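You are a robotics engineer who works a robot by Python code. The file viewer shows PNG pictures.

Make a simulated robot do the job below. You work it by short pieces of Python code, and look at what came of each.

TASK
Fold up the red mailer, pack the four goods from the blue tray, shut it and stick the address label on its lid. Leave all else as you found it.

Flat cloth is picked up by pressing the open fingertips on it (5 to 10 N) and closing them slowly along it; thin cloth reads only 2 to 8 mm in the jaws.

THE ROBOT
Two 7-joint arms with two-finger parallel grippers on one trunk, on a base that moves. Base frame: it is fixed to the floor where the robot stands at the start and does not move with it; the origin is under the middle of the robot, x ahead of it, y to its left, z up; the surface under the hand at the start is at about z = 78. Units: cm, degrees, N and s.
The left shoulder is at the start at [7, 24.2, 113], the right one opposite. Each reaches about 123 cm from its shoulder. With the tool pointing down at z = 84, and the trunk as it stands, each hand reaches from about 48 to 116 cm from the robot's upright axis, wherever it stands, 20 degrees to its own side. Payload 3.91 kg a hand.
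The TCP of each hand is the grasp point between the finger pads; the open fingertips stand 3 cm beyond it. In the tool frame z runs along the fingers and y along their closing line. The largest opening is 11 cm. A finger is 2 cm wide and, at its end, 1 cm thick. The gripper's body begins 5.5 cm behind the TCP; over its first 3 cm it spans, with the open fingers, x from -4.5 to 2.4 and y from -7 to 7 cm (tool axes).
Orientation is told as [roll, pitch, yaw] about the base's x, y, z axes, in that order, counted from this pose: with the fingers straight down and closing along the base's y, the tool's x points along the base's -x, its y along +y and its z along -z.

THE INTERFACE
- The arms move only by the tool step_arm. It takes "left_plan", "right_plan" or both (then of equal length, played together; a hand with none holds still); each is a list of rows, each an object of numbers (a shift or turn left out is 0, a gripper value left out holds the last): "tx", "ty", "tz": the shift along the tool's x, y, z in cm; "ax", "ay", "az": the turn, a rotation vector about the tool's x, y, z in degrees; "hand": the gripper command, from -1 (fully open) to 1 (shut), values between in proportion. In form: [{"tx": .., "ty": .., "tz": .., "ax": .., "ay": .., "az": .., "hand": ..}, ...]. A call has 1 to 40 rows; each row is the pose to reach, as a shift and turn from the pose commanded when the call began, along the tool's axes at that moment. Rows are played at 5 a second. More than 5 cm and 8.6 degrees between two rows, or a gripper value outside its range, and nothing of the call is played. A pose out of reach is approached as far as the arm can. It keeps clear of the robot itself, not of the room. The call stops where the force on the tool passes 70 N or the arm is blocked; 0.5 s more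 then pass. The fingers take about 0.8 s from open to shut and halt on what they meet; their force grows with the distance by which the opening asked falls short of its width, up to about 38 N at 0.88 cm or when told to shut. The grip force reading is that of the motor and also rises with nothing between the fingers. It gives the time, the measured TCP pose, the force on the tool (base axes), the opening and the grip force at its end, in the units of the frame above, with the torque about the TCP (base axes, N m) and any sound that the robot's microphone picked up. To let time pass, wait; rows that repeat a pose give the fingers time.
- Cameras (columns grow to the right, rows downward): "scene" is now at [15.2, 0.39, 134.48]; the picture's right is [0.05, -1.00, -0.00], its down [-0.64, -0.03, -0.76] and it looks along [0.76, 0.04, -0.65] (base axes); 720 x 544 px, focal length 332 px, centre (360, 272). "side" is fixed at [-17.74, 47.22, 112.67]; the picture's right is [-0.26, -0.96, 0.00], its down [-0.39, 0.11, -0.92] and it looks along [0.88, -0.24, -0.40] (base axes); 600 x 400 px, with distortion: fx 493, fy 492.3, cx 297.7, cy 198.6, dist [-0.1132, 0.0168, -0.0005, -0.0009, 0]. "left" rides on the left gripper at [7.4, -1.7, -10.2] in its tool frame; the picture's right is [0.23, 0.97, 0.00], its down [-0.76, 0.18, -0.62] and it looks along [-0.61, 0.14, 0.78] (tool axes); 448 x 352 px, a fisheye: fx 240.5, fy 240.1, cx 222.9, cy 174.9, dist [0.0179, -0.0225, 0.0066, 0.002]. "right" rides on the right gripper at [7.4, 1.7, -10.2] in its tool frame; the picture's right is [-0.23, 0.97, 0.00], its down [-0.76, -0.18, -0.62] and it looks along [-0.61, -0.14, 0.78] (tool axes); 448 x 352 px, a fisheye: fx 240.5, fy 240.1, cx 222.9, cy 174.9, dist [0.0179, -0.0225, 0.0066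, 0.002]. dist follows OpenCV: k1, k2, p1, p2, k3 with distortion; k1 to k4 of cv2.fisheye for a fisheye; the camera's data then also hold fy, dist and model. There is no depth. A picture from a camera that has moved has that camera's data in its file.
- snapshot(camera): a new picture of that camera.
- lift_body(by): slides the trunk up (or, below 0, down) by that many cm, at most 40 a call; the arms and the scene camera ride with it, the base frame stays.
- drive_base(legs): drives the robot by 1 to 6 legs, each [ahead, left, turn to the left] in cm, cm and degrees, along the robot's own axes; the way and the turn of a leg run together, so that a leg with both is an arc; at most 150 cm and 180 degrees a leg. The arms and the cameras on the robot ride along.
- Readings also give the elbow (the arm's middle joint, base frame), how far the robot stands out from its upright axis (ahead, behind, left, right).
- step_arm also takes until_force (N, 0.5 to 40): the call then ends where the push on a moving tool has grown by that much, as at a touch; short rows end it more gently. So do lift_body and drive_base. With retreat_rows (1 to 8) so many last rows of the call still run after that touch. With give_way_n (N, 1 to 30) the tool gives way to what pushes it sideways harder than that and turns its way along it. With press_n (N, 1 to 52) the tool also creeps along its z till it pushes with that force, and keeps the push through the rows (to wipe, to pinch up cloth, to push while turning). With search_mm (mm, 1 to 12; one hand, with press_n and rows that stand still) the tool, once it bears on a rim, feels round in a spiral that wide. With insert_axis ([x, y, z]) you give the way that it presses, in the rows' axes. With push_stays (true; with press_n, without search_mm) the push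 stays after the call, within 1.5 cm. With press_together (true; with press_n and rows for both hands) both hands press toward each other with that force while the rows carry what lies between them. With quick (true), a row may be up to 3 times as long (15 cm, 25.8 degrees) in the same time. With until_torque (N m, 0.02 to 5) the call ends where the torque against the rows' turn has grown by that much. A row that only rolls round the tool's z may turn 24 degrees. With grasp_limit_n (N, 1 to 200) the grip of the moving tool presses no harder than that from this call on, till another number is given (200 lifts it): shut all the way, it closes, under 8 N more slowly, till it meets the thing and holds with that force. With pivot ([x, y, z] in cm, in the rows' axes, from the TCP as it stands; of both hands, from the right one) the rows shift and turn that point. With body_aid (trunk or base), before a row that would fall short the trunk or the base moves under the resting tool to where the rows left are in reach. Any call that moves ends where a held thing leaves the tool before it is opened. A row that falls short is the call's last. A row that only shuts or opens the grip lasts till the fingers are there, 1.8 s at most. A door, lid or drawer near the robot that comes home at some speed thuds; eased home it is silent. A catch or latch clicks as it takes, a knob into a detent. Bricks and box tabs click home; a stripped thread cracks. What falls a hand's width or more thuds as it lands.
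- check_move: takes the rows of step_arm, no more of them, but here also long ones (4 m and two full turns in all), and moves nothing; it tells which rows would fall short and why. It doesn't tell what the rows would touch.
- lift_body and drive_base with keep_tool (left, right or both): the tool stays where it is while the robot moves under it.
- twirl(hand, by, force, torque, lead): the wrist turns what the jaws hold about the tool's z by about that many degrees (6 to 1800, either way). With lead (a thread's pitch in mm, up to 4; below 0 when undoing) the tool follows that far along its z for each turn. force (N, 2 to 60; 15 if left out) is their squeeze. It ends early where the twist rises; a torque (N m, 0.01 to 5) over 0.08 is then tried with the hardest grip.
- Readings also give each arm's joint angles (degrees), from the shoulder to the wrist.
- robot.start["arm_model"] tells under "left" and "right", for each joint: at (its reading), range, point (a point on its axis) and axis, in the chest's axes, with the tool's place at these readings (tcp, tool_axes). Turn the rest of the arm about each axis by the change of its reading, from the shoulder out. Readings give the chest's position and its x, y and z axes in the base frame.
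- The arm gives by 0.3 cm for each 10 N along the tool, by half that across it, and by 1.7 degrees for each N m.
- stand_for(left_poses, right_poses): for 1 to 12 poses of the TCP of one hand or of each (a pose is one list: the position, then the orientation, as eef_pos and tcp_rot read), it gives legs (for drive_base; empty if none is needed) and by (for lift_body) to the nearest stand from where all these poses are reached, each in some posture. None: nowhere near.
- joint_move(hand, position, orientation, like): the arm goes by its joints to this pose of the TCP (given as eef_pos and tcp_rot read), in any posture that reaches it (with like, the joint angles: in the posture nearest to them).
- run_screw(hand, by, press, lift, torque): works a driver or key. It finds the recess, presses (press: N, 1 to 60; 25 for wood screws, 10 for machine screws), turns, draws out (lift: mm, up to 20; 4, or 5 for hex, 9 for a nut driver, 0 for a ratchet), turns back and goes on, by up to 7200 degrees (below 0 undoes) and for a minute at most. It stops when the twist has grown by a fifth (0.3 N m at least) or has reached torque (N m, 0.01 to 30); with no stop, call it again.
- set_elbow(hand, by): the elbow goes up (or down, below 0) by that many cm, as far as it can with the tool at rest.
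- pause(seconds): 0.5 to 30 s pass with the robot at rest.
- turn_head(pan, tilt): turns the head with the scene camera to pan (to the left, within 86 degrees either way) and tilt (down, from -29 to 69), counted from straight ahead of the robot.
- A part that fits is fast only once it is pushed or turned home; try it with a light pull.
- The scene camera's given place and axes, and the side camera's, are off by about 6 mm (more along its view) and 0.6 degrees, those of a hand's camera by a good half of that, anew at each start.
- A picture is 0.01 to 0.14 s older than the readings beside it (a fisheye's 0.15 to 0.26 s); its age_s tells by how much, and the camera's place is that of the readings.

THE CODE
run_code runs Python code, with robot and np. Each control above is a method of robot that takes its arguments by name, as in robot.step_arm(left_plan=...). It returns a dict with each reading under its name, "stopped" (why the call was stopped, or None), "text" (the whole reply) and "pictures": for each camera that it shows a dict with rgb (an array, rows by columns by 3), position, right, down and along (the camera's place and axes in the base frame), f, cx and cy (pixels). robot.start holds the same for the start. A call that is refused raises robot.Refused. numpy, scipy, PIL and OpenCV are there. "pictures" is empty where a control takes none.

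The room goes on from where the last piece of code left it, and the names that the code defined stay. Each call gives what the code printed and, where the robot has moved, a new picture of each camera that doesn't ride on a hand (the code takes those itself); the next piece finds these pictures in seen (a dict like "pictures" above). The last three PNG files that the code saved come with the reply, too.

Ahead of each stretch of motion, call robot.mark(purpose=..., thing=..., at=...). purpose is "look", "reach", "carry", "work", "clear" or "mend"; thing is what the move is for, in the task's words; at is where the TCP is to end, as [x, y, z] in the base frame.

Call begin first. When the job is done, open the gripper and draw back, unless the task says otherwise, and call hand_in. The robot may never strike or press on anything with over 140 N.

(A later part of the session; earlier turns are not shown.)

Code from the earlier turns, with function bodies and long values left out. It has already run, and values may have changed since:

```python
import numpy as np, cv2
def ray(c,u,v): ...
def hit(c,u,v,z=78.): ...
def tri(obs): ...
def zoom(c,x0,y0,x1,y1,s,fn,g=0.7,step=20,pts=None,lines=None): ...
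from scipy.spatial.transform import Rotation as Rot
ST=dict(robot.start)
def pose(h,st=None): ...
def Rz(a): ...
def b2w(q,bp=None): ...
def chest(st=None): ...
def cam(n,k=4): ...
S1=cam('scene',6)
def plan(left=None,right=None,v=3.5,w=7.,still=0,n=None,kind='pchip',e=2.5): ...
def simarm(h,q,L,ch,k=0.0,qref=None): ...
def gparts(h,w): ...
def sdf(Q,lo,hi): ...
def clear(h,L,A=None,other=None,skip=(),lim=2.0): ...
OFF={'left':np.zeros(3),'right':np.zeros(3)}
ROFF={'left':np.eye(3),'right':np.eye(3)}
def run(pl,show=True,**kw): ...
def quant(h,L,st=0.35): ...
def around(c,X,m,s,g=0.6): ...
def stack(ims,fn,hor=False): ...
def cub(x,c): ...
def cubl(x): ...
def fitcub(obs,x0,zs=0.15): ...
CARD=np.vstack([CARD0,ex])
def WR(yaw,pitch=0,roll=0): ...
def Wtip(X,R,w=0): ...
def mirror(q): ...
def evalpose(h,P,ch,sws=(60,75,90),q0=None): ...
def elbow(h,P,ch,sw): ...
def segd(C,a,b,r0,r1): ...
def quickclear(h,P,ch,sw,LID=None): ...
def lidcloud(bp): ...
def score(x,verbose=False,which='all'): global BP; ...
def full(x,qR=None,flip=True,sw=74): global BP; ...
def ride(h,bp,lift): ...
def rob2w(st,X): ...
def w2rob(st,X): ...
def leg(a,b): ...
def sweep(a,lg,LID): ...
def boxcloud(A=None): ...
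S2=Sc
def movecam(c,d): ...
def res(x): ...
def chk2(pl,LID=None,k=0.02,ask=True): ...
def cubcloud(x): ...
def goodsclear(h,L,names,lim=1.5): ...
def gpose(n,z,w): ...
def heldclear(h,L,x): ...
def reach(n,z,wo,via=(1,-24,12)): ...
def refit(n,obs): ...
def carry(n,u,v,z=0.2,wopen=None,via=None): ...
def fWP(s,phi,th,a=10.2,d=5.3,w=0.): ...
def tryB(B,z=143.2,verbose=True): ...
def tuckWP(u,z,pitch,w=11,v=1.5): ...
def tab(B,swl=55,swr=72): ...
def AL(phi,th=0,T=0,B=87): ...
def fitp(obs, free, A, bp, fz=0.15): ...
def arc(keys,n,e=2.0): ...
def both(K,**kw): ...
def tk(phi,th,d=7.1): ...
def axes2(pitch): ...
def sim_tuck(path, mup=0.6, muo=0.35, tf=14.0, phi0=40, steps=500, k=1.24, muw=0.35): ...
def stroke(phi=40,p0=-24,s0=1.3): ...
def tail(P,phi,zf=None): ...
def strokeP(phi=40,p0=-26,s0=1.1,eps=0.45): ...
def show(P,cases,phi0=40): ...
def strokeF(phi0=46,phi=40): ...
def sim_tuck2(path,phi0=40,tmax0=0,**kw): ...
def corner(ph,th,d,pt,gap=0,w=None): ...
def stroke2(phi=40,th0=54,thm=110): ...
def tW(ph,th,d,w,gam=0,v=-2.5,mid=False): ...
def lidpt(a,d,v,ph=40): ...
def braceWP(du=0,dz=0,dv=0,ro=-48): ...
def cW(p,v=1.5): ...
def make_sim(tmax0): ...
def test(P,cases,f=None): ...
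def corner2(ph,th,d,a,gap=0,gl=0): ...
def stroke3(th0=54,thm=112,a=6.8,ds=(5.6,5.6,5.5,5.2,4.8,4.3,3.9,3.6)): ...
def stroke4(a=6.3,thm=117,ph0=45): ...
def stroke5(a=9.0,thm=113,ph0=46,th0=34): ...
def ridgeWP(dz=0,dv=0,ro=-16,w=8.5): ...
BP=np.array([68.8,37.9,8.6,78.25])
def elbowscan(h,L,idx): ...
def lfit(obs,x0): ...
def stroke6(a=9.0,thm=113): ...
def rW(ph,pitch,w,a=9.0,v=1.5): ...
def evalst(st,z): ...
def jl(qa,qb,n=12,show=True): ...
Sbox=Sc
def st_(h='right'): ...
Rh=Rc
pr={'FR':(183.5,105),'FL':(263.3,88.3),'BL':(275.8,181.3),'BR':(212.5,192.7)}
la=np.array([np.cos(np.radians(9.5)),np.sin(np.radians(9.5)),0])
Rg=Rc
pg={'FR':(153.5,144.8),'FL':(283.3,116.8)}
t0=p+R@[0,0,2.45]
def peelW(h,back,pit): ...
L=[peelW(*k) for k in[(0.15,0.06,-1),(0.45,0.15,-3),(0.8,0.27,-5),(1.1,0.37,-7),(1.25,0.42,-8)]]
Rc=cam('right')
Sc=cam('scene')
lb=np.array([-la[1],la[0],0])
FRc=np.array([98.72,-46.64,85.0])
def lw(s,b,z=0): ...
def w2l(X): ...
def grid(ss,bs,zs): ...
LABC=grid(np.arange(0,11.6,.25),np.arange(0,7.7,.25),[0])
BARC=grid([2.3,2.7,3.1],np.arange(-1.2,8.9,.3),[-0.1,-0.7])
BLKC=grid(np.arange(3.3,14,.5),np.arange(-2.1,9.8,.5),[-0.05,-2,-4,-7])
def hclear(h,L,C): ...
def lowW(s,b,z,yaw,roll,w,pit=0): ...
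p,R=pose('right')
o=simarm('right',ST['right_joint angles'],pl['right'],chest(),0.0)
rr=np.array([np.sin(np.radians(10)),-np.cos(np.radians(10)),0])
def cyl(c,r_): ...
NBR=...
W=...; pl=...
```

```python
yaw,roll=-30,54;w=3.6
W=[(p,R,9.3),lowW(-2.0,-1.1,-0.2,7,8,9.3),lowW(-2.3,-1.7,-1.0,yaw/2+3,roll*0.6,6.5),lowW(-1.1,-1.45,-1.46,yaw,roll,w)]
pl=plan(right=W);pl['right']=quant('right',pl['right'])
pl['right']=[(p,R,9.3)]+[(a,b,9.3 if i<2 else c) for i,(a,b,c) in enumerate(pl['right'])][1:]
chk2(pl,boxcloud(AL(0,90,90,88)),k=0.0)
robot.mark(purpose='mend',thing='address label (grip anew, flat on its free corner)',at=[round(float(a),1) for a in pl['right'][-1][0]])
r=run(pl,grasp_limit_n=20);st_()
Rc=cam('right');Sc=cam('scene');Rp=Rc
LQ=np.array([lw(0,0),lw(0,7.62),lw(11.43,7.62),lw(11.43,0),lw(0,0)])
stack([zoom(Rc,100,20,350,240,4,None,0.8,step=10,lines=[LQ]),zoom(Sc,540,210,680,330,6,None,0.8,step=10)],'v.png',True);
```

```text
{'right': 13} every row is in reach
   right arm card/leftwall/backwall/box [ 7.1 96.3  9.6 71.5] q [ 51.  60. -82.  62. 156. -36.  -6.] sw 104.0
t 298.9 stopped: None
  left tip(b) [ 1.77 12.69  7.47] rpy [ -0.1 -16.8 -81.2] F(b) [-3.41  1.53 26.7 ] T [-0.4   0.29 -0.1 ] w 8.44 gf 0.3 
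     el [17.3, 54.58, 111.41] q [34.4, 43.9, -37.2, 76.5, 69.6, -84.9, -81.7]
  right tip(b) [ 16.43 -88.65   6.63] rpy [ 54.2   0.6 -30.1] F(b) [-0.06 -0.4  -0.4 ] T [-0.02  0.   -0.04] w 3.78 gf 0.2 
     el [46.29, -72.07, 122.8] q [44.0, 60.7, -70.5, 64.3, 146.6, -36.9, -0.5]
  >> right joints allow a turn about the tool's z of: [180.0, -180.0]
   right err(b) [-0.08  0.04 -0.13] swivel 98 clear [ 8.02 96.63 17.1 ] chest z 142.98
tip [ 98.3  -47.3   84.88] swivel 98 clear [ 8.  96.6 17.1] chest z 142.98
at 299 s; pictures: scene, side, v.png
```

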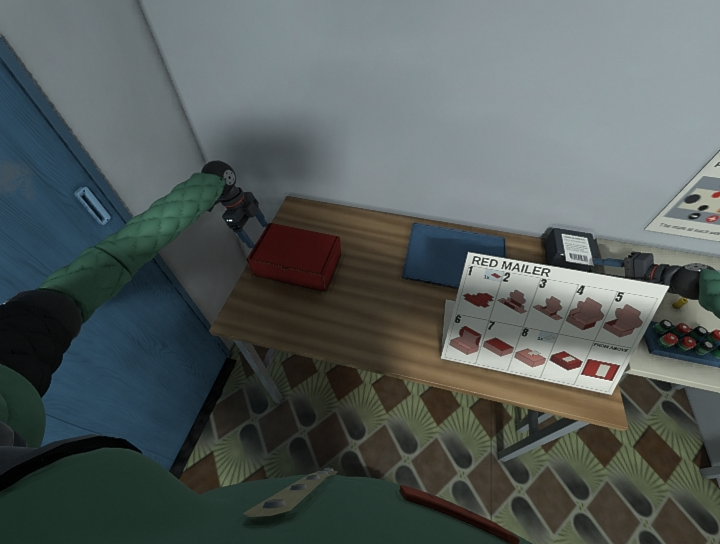

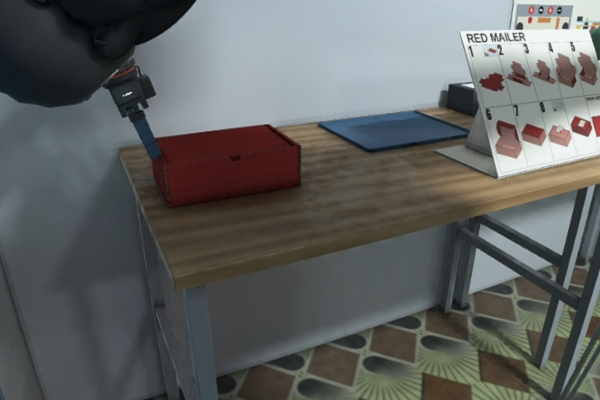

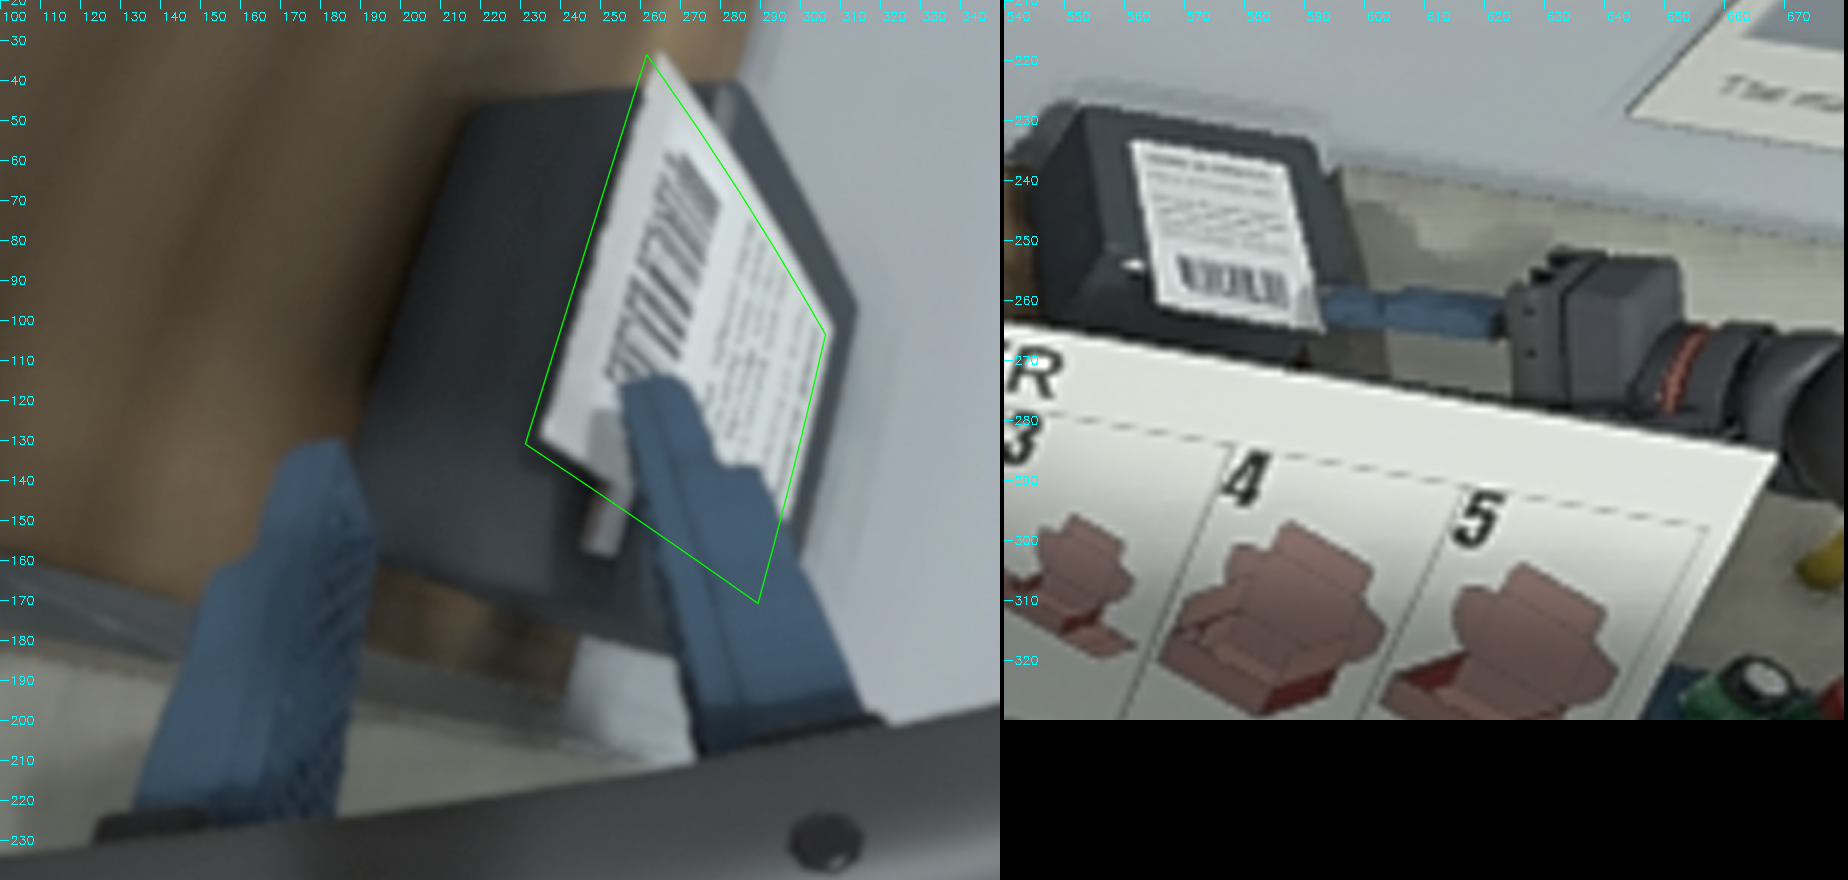

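```python
for k,px in {'FR':(234.3,128.8),'FL':(264.7,33)}.items():
    for c2,p2 in((Rg,pg[k]),(Rh,pr[k])):
        X,e=tri([(Rp,*px),(c2,*p2)]);print(k,w2l(X).round(2),e)
X,e=tri([(Rp,308.3,101),(Rh,*pr['BL'])]);print('BL',w2l(X).round(2),e)
X,e=tri([(Rp,247,156),(Rg,151.5,179.5)]);print('bar',w2l(X).round(2),e)
p,R=pose('right');print([w2l(p+R@[0,y,3]).round(2) for y in(-1.85,1.85)])
zoom(Rp,170,90,290,180,9,'v.png',0.8,step=10,pts=np.array([p+R@[x,y,3] for y in(-1.85,1.85) for x in(1,-1)]));
```

```text
FR [-0.17  0.12  0.28] [array([-0.2, -0.3]), array([-0.2,  0.4])]
FR [0.07 0.16 0.14] [array([0.1, 0.3]), array([ 0.1, -0.2])]
FL [-0.17  7.59  0.3 ] [array([-0.5, -1. ]), array([-0.7,  1.3])]
FL [0.09 7.77 0.16] [array([-0.2, -0.4]), array([-0.2,  0.3])]
BL [11.37  7.85  0.23] [array([0.2, 0.6]), array([ 0.4, -0.4])]
bar [ 2.17 -0.99  0.3 ] [array([0.3, 0.3]), array([ 0.2, -0.4])]
[array([-1.22, -1.4 , -1.63]), array([0.18, 0.25, 1.38])]
at 299 s; pictures: v.png
```

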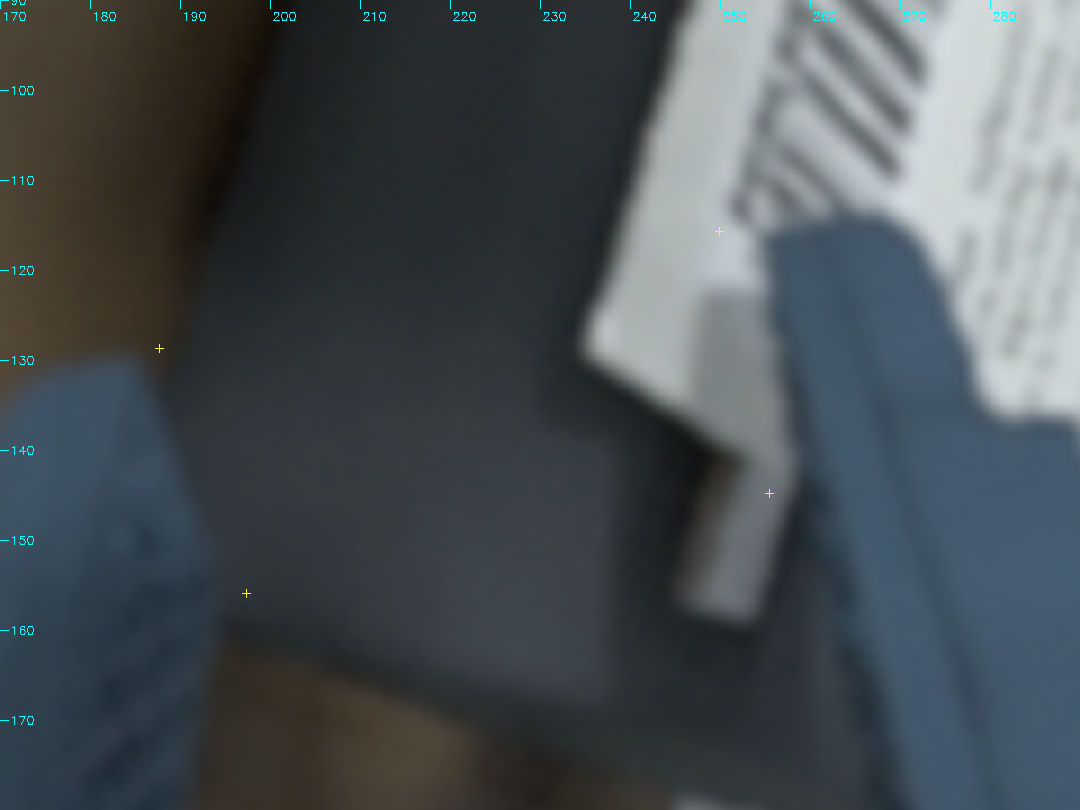

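```python
Rk=WR(-30,0,54);t0=w2l(p+R@[0,0,3]);t1=np.array([1.15,1.6,0.3])
L=[Wtip(lw(*(t0+(t1-t0)*f)),Rk,w) for f,w in[(0.2,3.6),(0.55,3.6),(0.87,3.2),(1,2.5),(1,1.6),(1,0.7),(1,0),(1,0)]]
hclear('right',L,dict(bar=BARC,blk=BLKC,card=CARD,nbr=NBR))
robot.mark(purpose='reach',thing='address label (pinch its free corner)',at=[round(float(a),1) for a in L[-1][0]])
r=run({'right':L});st_()
Rc=cam('right');Sc=cam('scene')
stack([zoom(Rc,140,10,340,210,4.5,None,0.8,step=10),zoom(Sc,540,210,650,300,7,None,0.8,step=10)],'v.png',True);
```

```text
{('bar', 'f+'): (0.55, 6), ('bar', 'f-'): (0.51, 6), ('blk', 'f+'): (1.41, 7), ('blk', 'f-'): (1.42, 6), ('nbr', 'body'): (3.08, 0), ('nbr', 'wrist'): (5.15, 0)}
t 301.6 stopped: None
  left tip(b) [ 1.77 12.72  7.47] rpy [ -0.1 -16.8 -81.2] F(b) [-0.8   0.73 27.  ] T [-0.41  0.27 -0.08] w 8.44 gf 0.1 
     el [17.12, 54.59, 111.26] q [34.5, 43.7, -37.3, 76.2, 69.5, -85.0, -81.7]
  right tip(b) [ 18.11 -86.53   7.73] rpy [ 55.1  -0.3 -30. ] F(b) [-4.03  0.1  14.3 ] T [ 0.37 -0.46  0.12] w 0.59 gf 20.1 
     el [46.9, -70.61, 121.59] q [43.1, 58.8, -66.5, 64.1, 142.2, -36.8, 2.0]
  >> right joints allow a turn about the tool's z of: [180.0, -190.0]
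   right err(b) [ 0.02 -0.11  0.64] swivel 94 clear [ 6.04 96.38 15.49] chest z 143.0
tip [ 99.65 -44.95  85.98] swivel 94 clear [ 6.  96.4 15.5] chest z 143.0
at 302 s; pictures: scene, side, v.png
```

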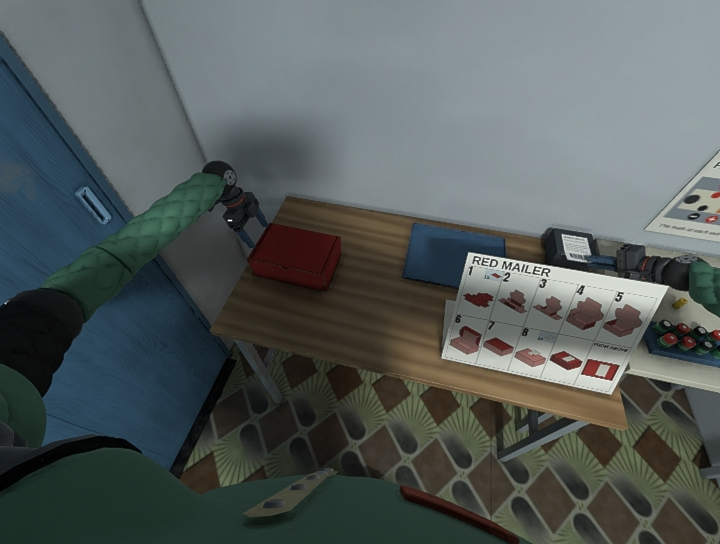

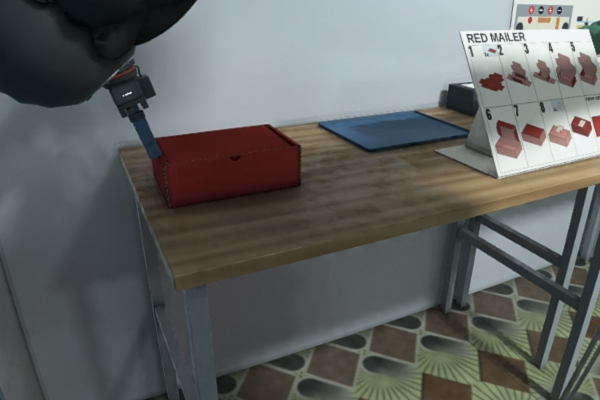

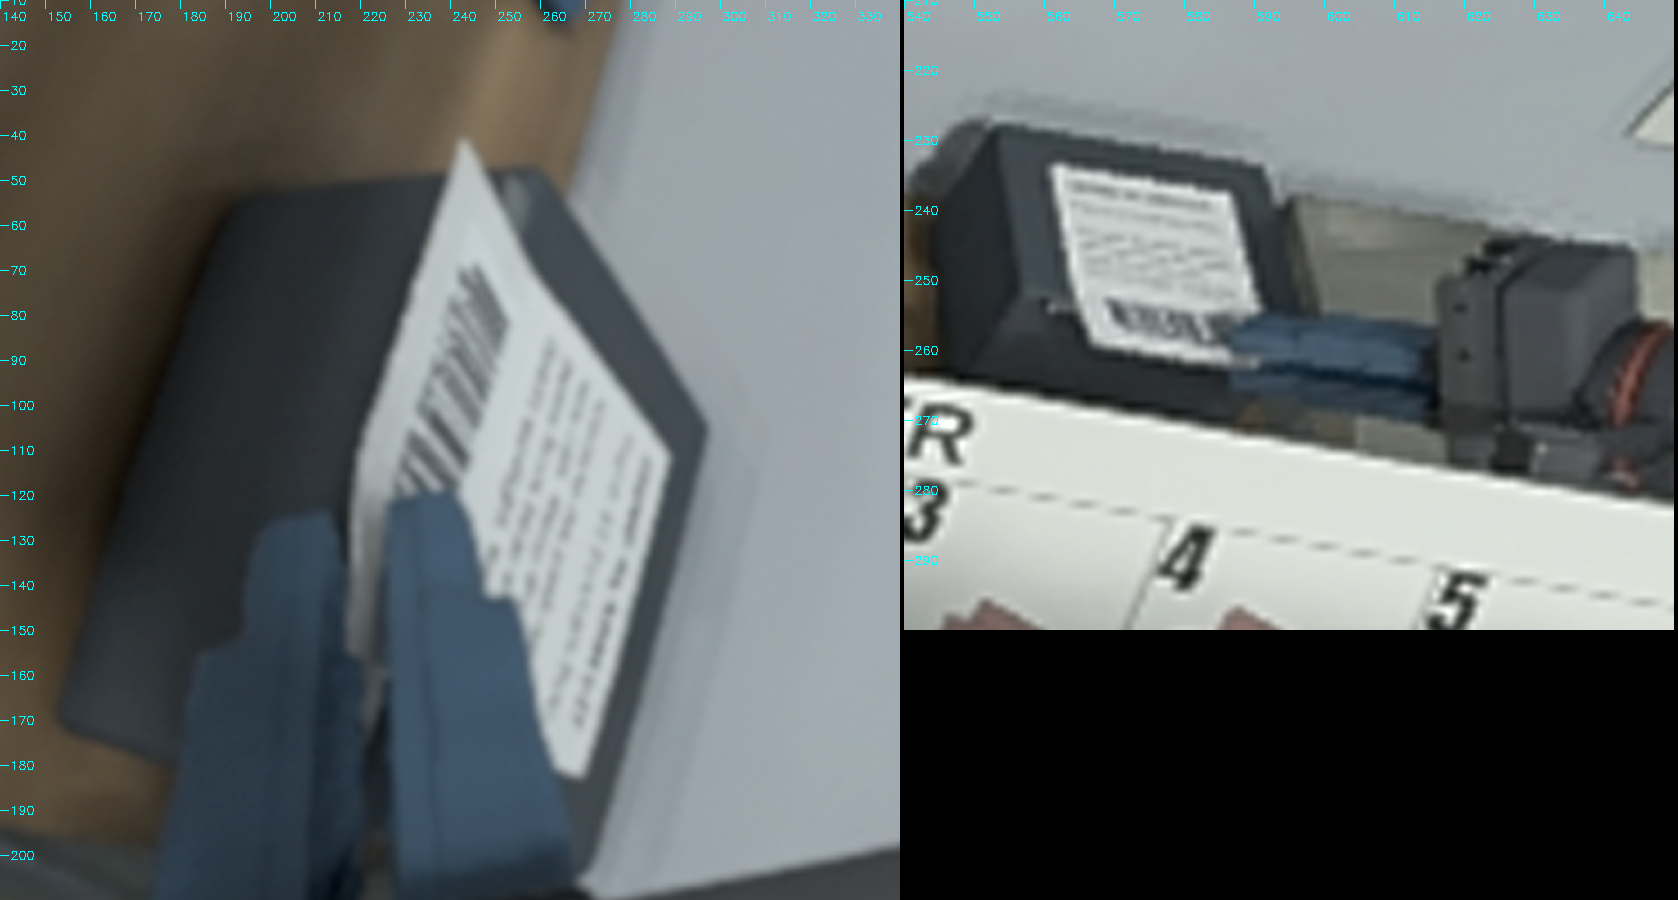

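```python
p,R=pose('right');OFF['right']=L[-1][0]-p;ROFF['right']=L[-1][1]@R.T
print(w2l(p+R@[0,0,3]),OFF)
L=[Wtip(lw(1.15,1.6,z),Rk,0) for z in(0.7,1.15,1.4,1.45,1.45)]
robot.mark(purpose='work',thing='address label (peel it off the dispenser)',at=[round(float(a),1) for a in L[-1][0]])
r=run({'right':L});st_()
Rc=cam('right');Sc=cam('scene')
stack([zoom(Rc,140,10,340,210,4.5,None,0.8,step=10),zoom(Sc,540,210,650,300,7,None,0.8,step=10)],'v.png',True);
```

```text
[1.19 1.51 0.98] {'left': array([0., 0., 0.]), 'right': array([-0.03,  0.11, -0.64])}
t 303.1 stopped: None
  left tip(b) [ 1.78 12.69  7.47] rpy [ -0.1 -16.9 -81.2] F(b) [-3.1   0.27 27.8 ] T [-0.42  0.27 -0.08] w 8.44 gf 0.1 
     el [17.2, 54.7, 111.6] q [34.3, 43.9, -37.2, 76.6, 69.6, -84.9, -81.6]
  right tip(b) [ 18.35 -86.39   8.58] rpy [ 54.8  -0.5 -29.8] F(b) [ 7.76 -0.16  4.  ] T [ 0.32 -0.44  0.26] w 0.03 gf 38.3 
     el [46.88, -71.32, 121.95] q [43.9, 59.4, -66.9, 65.3, 141.0, -36.5, 3.3]
  >> right joints allow a turn about the tool's z of: [180.0, -190.0]
   right err(b) [0.26 0.05 0.35] swivel 94 clear [ 5.99 96.47 15.18] chest z 143.05
tip [ 99.86 -44.77  86.83] swivel 94 clear [ 6.  96.5 15.2] chest z 143.05
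at 303 s; pictures: scene, side, v.png
```

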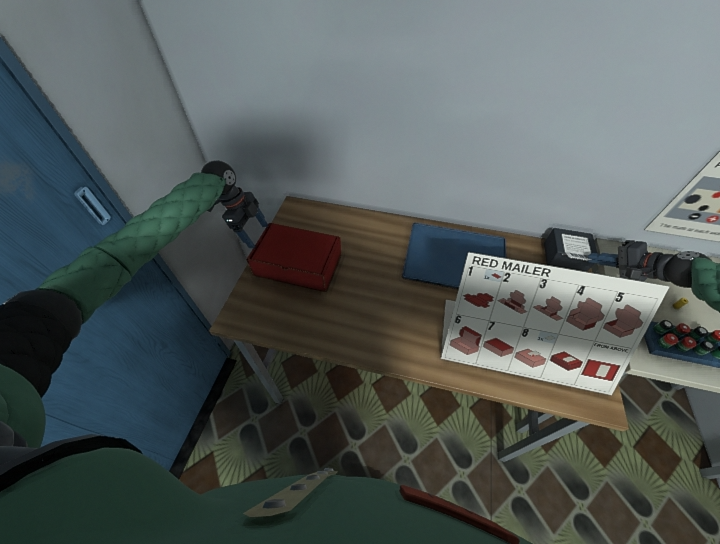

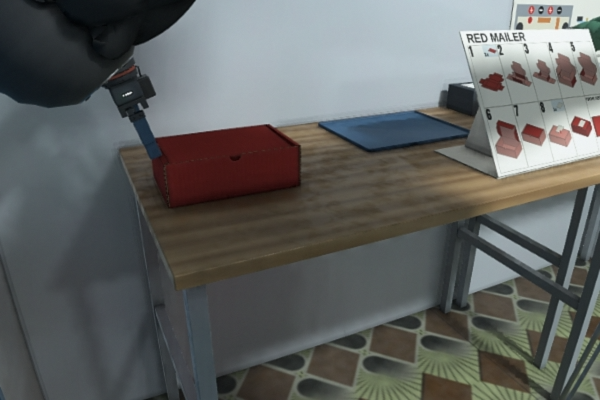

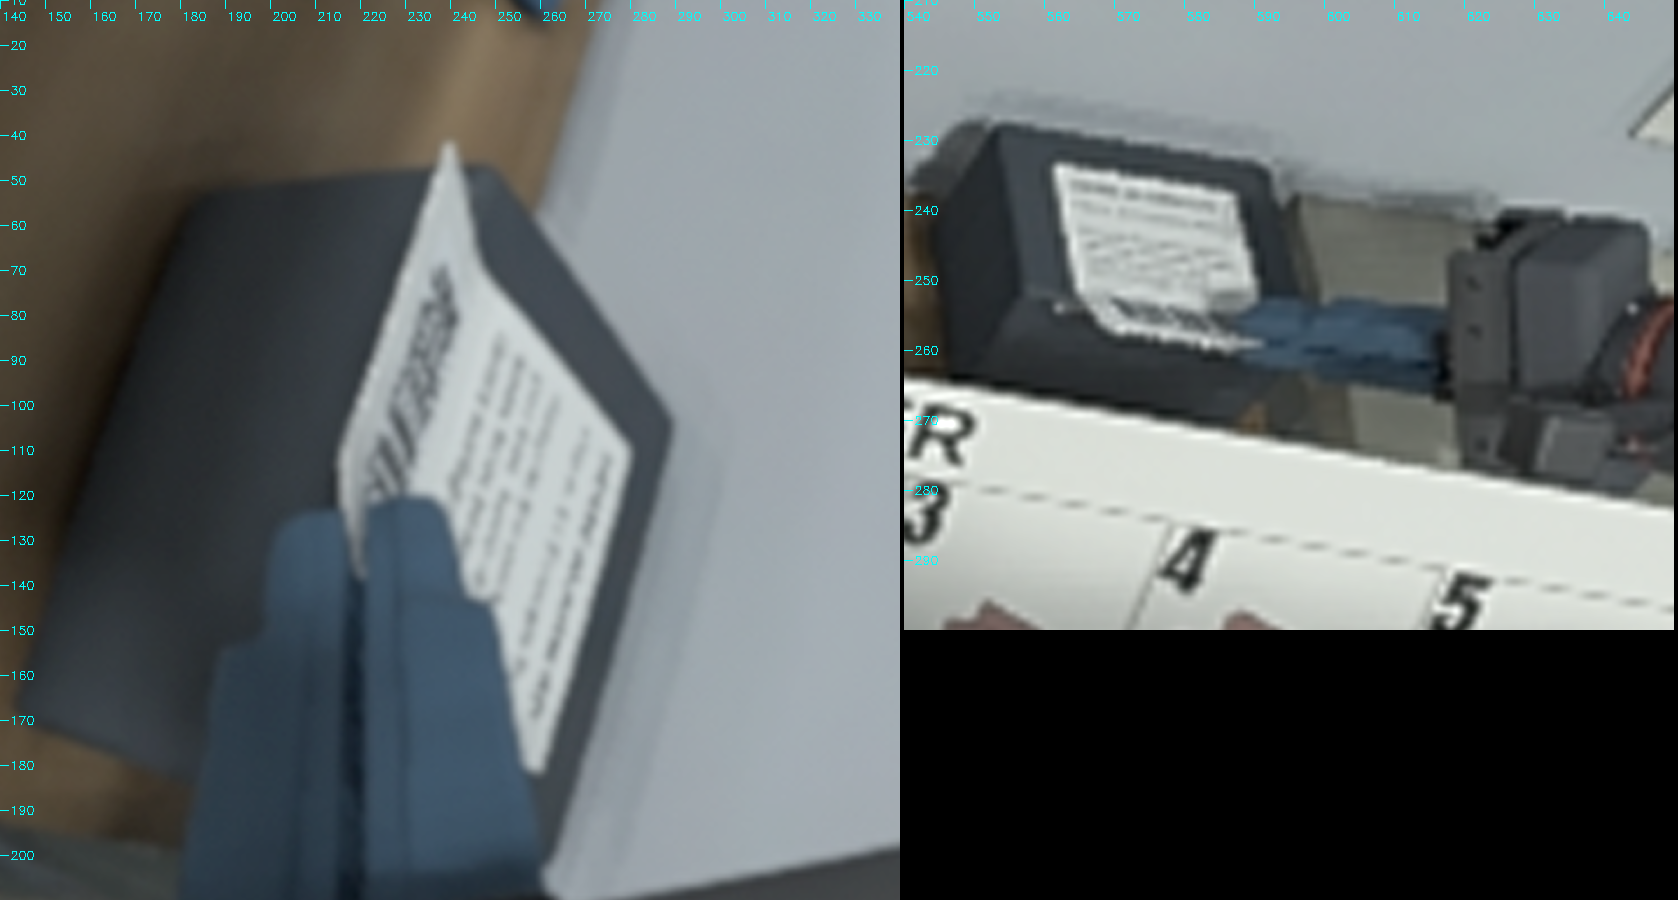

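```python
Rq=Rc
for nm,a,b in[('FL',(239.7,41.5),(569.3,257.3)),('hingeL',(247.5,69),(565,250.5)),('BL',(280.5,111),(561.7,233.3)),('BR',(260.5,181.5),(587.2,237.2))]:
    X,e=tri([(Rq,*a),(Sc,*b)]);print(nm,w2l(X).round(2),e,'on plane',w2l(hit(Rq,*a,85.2)).round(2))
p,R=pose('right')
Ls=[np.array([lw(s,b,0.2) for b in(0.1,7.7)]) for s in(3.4,5.7,8)]
stack([zoom(Rq,190,25,300,195,6,None,1.0,step=10,lines=Ls),zoom(cam('scene',8),555,228,610,268,18,None,1.1,step=5)],'v.png',True);
print(robot.start.keys())
```

```text
FL [-0.22  7.4   2.06] [array([-3.4, -1.4]), array([ 0.3, -0.7])] on plane [2.28 9.47 0.2 ]
hingeL [3.37 7.65 0.8 ] [array([-0.6, -0.3]), array([ 0.1, -0.2])] on plane [4.28 8.23 0.2 ]
BL [10.95  7.71  0.68] [array([-0.3, -0.2]), array([ 0.1, -0.1])] on plane [12.07  8.16  0.2 ]
BR [10.64  0.37  0.96] [array([0.6, 0.6]), array([-0.2,  0.2])] on plane [12.11  0.51  0.2 ]
dict_keys(['stopped', 'text', 'clock', 'left_eef_pos', 'left_tcp_rot', 'left_contact_force', 'left_torque', 'left_gripper_width', 'left_grip_force', 'left_joint angles', 'left_elbow', 'right_eef_pos', 'right_tcp_rot', 'right_contact_force', 'right_torque', 'right_gripper_width', 'right_grip_force', 'right_joint angles', 'right_elbow', 'trunk travel left (down, up)', 'robot x, y, heading', 'stands out', 'chest position', 'chest axes', 'head pan, tilt', 'pictures', 'arm_model'])
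at 303 s; pictures: v.png
```

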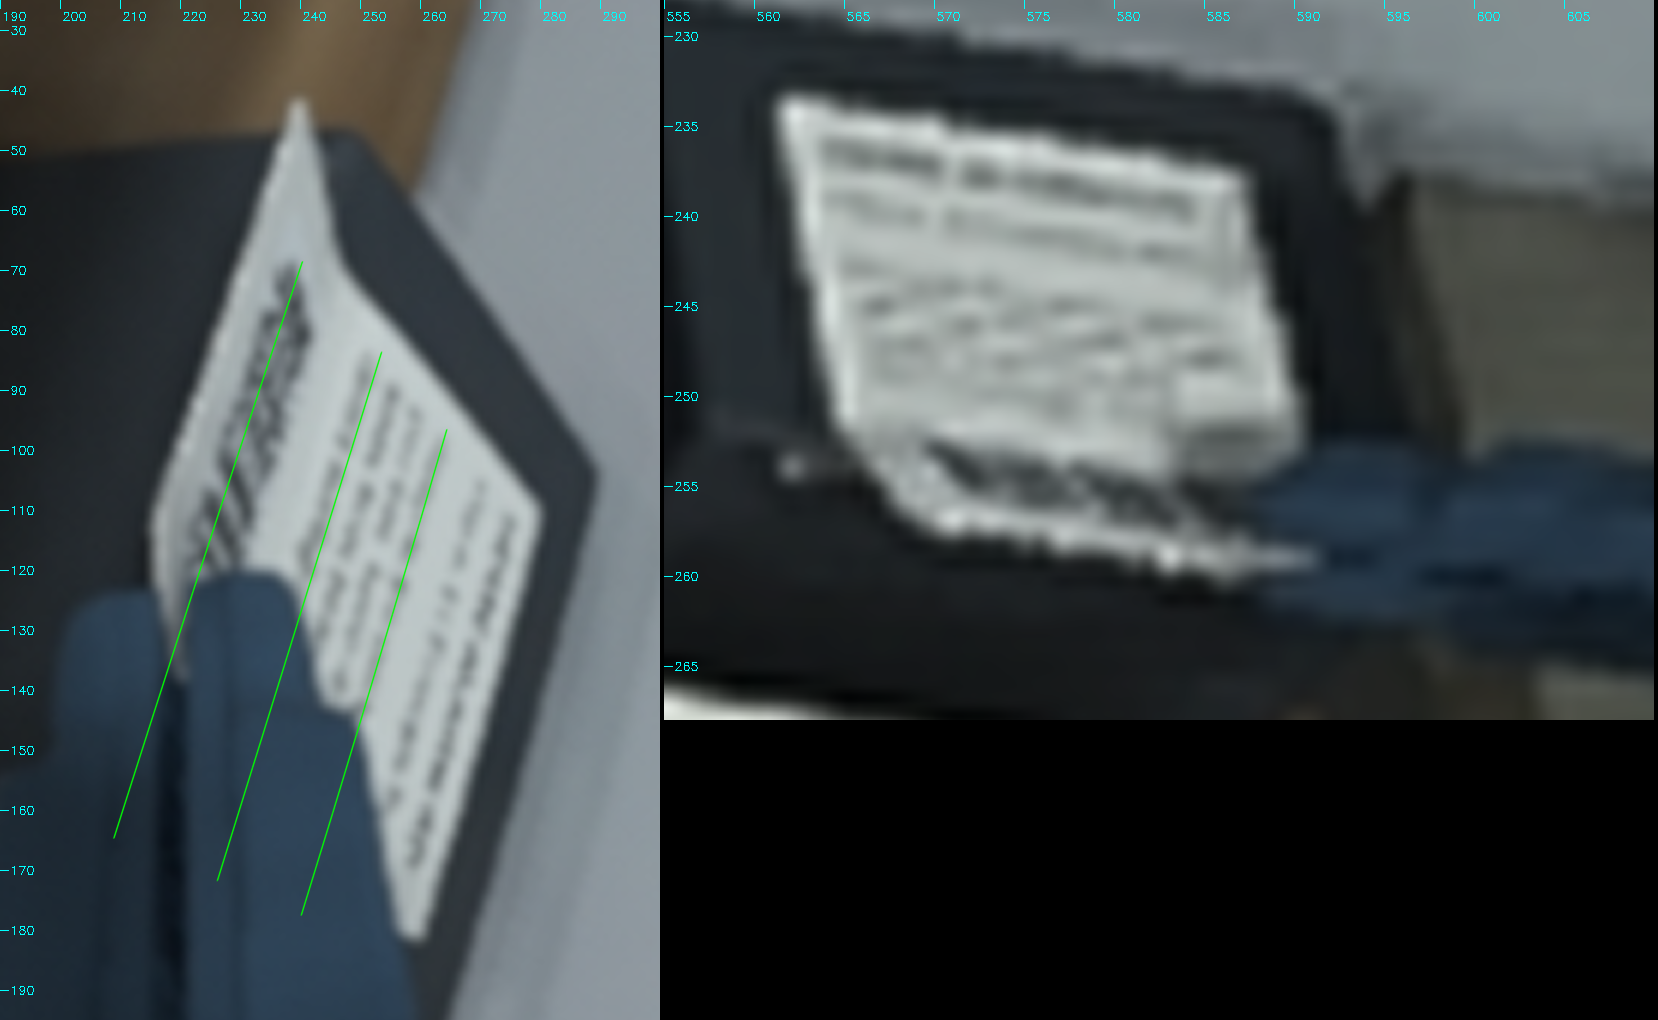

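```python
def Rnat(th,gam=8,yaw=-30): return Rot.from_rotvec(np.radians(th)*lb).as_matrix()@WR(yaw,0,90-gam)
OFF['right']=L[-1][0]-pose('right')[0];ROFF['right']=L[-1][1]@pose('right')[1].T
W=[Wtip(lw(1.85,1.65,2.3),Rnat(28,18),0),Wtip(lw(2.5,1.65,3.1),Rnat(45,8),0),Wtip(lw(3.2,1.7,4.4),Rnat(48,6),0)]
W2=W+[Wtip(lw(5.4,1.8,8.8),Rnat(48,6),0),Wtip(lw(5.6,2,12),Rnat(40,6),0)]
for w_ in(W,W2):
    pl=plan(right=w_,v=0.8,w=5)
    chk2(pl,boxcloud(AL(0,90,90,88)),k=0.0);chk2(pl,boxcloud(AL(0,90,90,88)),k=0.03,ask=False)
    hclear('right',pl['right'],dict(bar=BARC,blk=BLKC,card=CARD,nbr=NBR))
o=simarm('right',ST['right_joint angles'],pl['right'],chest(),0.0)
for x,l in list(zip(o,pl['right']))[::2]: print(x[0].round(),x[1][3].round(),x[1][5].round(),w2l(l[0]+l[1]@[0,0,3]).round(1))
```

```text
{'right': 12} every row is in reach
   right arm card/leftwall/backwall/box [ 6.  96.5 11.3 83.3] q [ 52.  53. -73.  50. 147. -57.  33.] sw 94.0
   right arm card/leftwall/backwall/box [ 5.9 96.5 11.3 82. ] q [ 42.  50. -47.  50. 127. -63.  40.] sw 75.0
{('bar', 'f+'): (1.6, 0), ('bar', 'f-'): (1.05, 1), ('blk', 'f+'): (2.0, 2), ('blk', 'f-'): (1.83, 3), ('nbr', 'body'): (5.0, 5)}
{'right': 22} every row is in reach
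   right arm card/leftwall/backwall/box [ 6.  96.5  9.1 83.3] q [ 54.  56. -70.  56. 147. -54.  31.] sw 91.0
   right arm card/leftwall/backwall/box [ 5.9 96.5  9.1 81.4] q [ 37.  48. -29.  56. 115. -65.  42.] sw 60.0
{('bar', 'f+'): (1.6, 0), ('bar', 'f-'): (1.05, 1), ('blk', 'f+'): (2.0, 2), ('blk', 'f-'): (1.83, 3), ('nbr', 'body'): (5.0, 4)}
[ 45.  58. -68.  63. 141. -38.   5.] [ 47. -71. 122.] [ 91. -60.  99.] [1.2 1.6 1.5]
[ 46.  57. -69.  60. 143. -44.   9.] [ 48. -70. 122.] [ 92. -61.  99.] [1.4 1.6 1.7]
[ 48.  55. -70.  56. 145. -50.  16.] [ 49. -68. 122.] [ 94. -62.  99.] [1.7 1.6 2.1]
[ 50.  54. -71.  52. 146. -54.  24.] [ 51. -67. 122.] [ 95. -62. 100.] [2.1 1.7 2.6]
[ 51.  53. -73.  50. 147. -57.  31.] [ 51. -67. 122.] [ 96. -62. 100.] [2.7 1.7 3.5]
[ 52.  53. -73.  50. 147. -57.  33.] [ 52. -66. 123.] [ 97. -62. 102.] [3.4 1.7 4.8]
[ 54.  53. -73.  50. 147. -58.  34.] [ 52. -66. 123.] [ 98. -62. 103.] [4.3 1.7 6.1]
[ 55.  53. -73.  50. 146. -58.  35.] [ 53. -66. 124.] [ 99. -62. 104.] [5.  1.7 7.5]
[ 56.  54. -74.  51. 146. -58.  37.] [ 53. -66. 124.] [ 99. -62. 106.] [5.4 1.8 8.9]
[ 56.  55. -73.  53. 146. -56.  35.] [ 52. -67. 125.] [ 99. -62. 107.] [ 5.5  1.9 10.5]
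[ 54.  56. -71.  56. 147. -54.  32.] [ 51. -68. 125.] [ 98. -62. 108.] [ 5.6  2.  11.8]
at 303 s; pictures: scene, side
```

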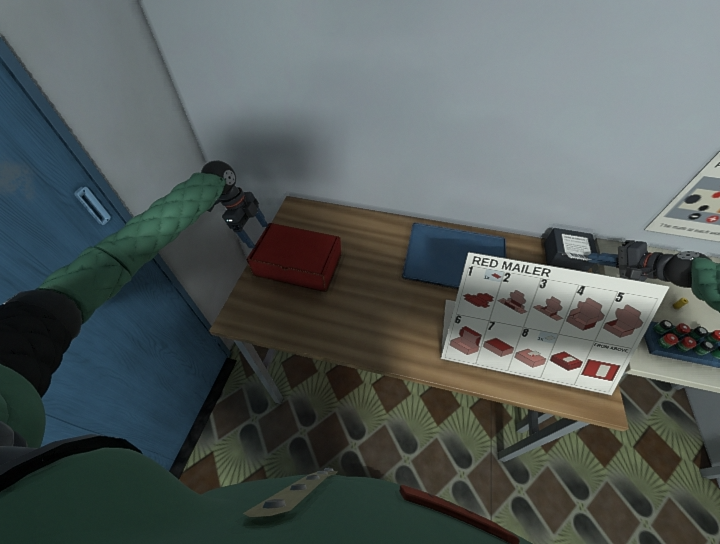

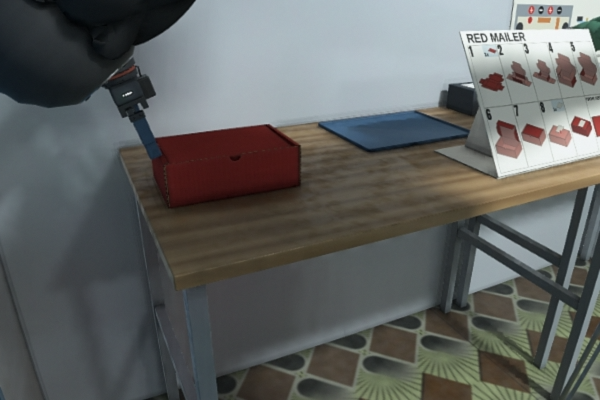

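```python
pl=plan(right=W,v=0.8,w=5)
robot.mark(purpose='work',thing='address label (peel it off the dispenser)',at=[round(float(a),1) for a in pl['right'][-1][0]])
r=run(pl,until_force=14);st_()
p,R=pose('right');print(w2l(p+R@[0,0,3]))
Rc=cam('right');Sc=cam('scene')
stack([zoom(Rc,110,10,340,230,4,None,0.8,step=10),zoom(Sc,540,205,650,295,8,None,0.8,step=10)],'v.png',True);
```

```text
t 306.0 stopped: None
  left tip(b) [ 1.78 12.69  7.47] rpy [ -0.1 -16.8 -81.2] F(b) [-2.62  1.41 27.6 ] T [-0.4   0.28 -0.09] w 8.44 gf 0.3 
     el [17.33, 54.49, 111.3] q [34.3, 43.9, -37.2, 76.7, 69.6, -85.0, -81.6]
  right tip(b) [ 20.29 -86.34  11.2 ] rpy [ 48.5  34.8 -41.7] F(b) [-0.61 -0.01  0.1 ] T [-0.02  0.   -0.01] w 0.0 gf 37.9 
     el [50.29, -67.41, 121.84] q [48.4, 54.3, -65.2, 53.3, 141.3, -57.1, 36.2]
  >> right joints allow a turn about the tool's z of: [140.0, -210.0]
   right err(b) [ 0.18 -0.02  0.06] swivel 89 clear [ 7.81 96.48 11.53] chest z 143.01
tip [101.78 -44.44  89.45] swivel 89 clear [ 7.8 96.5 11.5] chest z 143.01
[3.38 1.67 4.45]
at 306 s; pictures: scene, side, v.png
```

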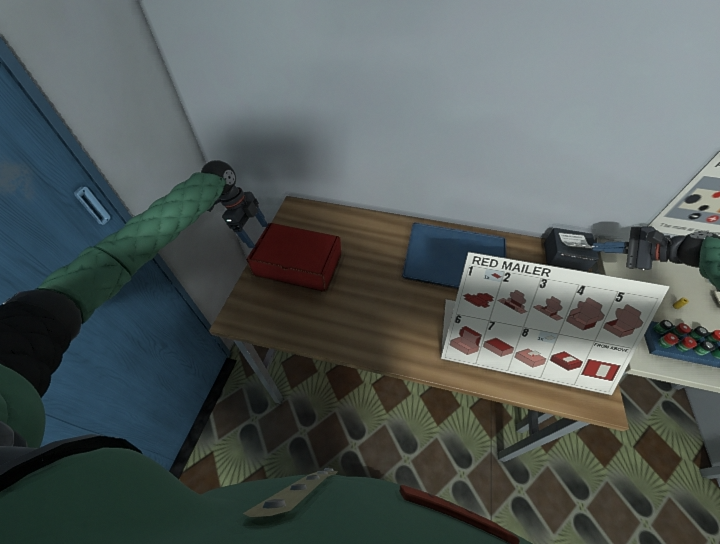

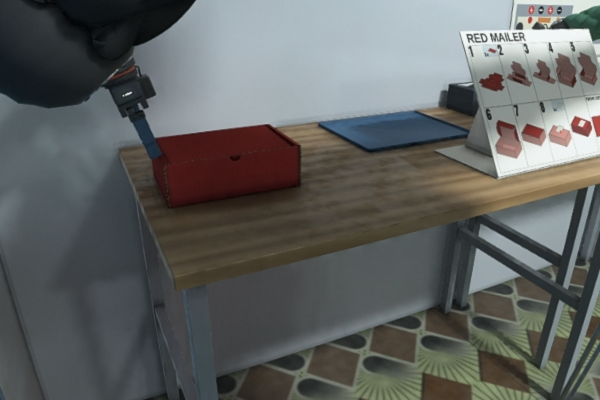

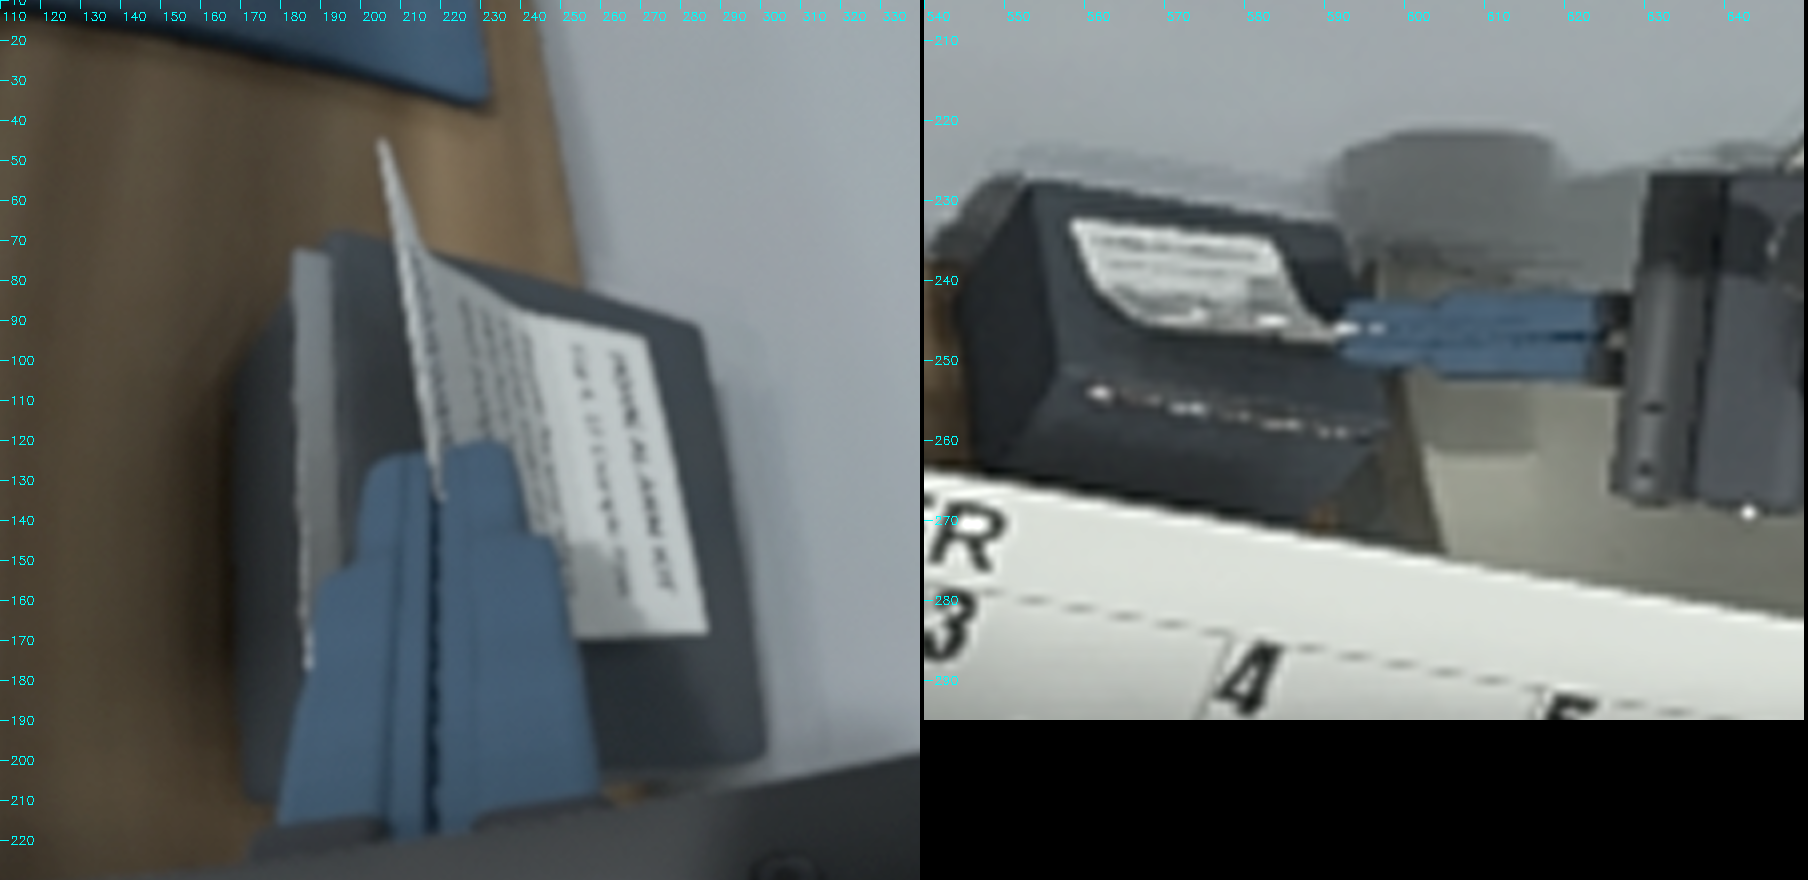

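```python
Rr_=Rc;p,R=pose('right')
for nm,a,b in[('BL',(271,94.5),(558.3,232.5)),('BR',(286.7,168),(583.3,235.3)),('FL',(205.3,45),(567.3,245.7))]:
    X,e=tri([(Rc,*a),(Sc,*b)]);print(nm,w2l(X).round(2),e,'on plane',w2l(hit(Rc,*a,85.25)).round(2),'tool',((X-p)@R).round(2))
# front edge lies in the pad plane: its ray meets tool y=0
d=ray(Rc,205.3,45)@R;o=(np.array(Rc['position'])-p)@R;print('cam',o,'ray',d)
CLOSED=AL(-1,90,90,88);LIDC=boxcloud(CLOSED)
def Rpl(th,gam,dy=0): return Rz(BP[2]-9.5)@Rot.from_rotvec(np.radians(th)*lb).as_matrix()@WR(-30+dy,0,90-gam)
for th,gam,h in[(20,8,1.5),(25,10,1.8),(30,10,2.0),(35,10,2.3),(30,15,2.0),(40,6,2.5)]:
    print(th,gam,h,end=' ');clear('right',[Wtip(b2w((-4.0,-3.4,7.6+h)),Rpl(th,gam),0)],CLOSED,lim=5,skip=('fel','bel','fer','ber','dl','dr','T','il','ir'))
```

```text
BL [11.25  8.7   0.63] [array([-1.7,  0.5]), array([ 0.1, -0.5])] on plane [11.84  9.11  0.25] tool [-1.73  4.4  13.18]
BR [11.74  1.2   0.77] [array([-2. ,  0.5]), array([ 0.1, -0.6])] on plane [12.51  1.41  0.25] tool [-6.7   4.26  7.55]
FL [2.35 8.78 4.21] [array([-4.9,  2.1]), array([-0.1, -1.3])] on plane [ 4.68 13.16  0.25] tool [ 4.95 -0.37  8.2 ]
cam [ 7.02  1.74 -9.43] ray [-0.11 -0.1   0.99]
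20 8 1.5 right 1 near: {('f+', 'F'): (3.08, 0), ('f-', 'F'): (1.6, 0), ('body', 'F'): (0.57, 0), ('f+', 'lid'): (1.29, 0), ('f-', 'lid'): (0.44, 0), ('body', 'lid'): (1.53, 0), ('f+', 'or'): (4.3, 0), ('f-', 'or'): (3.05, 0), ('body', 'or'): (0.21, 0), ('f+', 'gr'): (4.01, 0), ('f-', 'gr'): (2.76, 0), ('body', 'gr'): (0.4, 0)}
25 10 1.8 right 1 near: {('f+', 'F'): (3.57, 0), ('f-', 'F'): (2.19, 0), ('body', 'F'): (1.03, 0), ('f+', 'lid'): (1.53, 0), ('f-', 'lid'): (0.71, 0), ('body', 'lid'): (1.97, 0), ('f-', 'or'): (3.84, 0), ('body', 'or'): (0.67, 0), ('f+', 'gr'): (4.71, 0), ('f-', 'gr'): (3.5, 0), ('body', 'gr'): (0.84, 0)}
30 10 2.0 right 1 near: {('f+', 'F'): (3.85, 0), ('f-', 'F'): (2.58, 0), ('body', 'F'): (1.34, 0), ('f+', 'lid'): (1.67, 0), ('f-', 'lid'): (0.9, 0), ('body', 'lid'): (2.26, 0), ('f-', 'or'): (4.3, 0), ('body', 'or'): (0.98, 0), ('f-', 'gr'): (3.93, 0), ('body', 'gr'): (1.14, 0)}
35 10 2.3 right 1 near: {('f+', 'F'): (4.13, 0), ('f-', 'F'): (3.01, 0), ('body', 'F'): (1.73, 0), ('f+', 'lid'): (1.91, 0), ('f-', 'lid'): (1.21, 0), ('body', 'lid'): (2.63, 0), ('f-', 'or'): (4.8, 0), ('body', 'or'): (1.37, 0), ('f-', 'gr'): (4.41, 0), ('body', 'gr'): (1.52, 0)}
30 15 2.0 right 1 near: {('f+', 'F'): (3.88, 0), ('f-', 'F'): (2.85, 0), ('body', 'F'): (1.8, 0), ('f+', 'lid'): (1.67, 0), ('f-', 'lid'): (0.96, 0), ('body', 'lid'): (2.68, 0), ('f-', 'or'): (4.75, 0), ('body', 'or'): (1.45, 0), ('f-', 'gr'): (4.34, 0), ('body', 'gr'): (1.59, 0)}
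40 6 2.5 right 1 near: {('f+', 'F'): (4.33, 0), ('f-', 'F'): (3.1, 0), ('body', 'F'): (1.71, 0), ('f+', 'lid'): (2.06, 0), ('f-', 'lid'): (1.38, 0), ('body', 'lid'): (2.62, 0), ('f-', 'or'): (4.88, 0), ('body', 'or'): (1.36, 0), ('f-', 'gr'): (4.51, 0), ('body', 'gr'): (1.5, 0)}
at 306 s; pictures: none, as the robot has not moved
```

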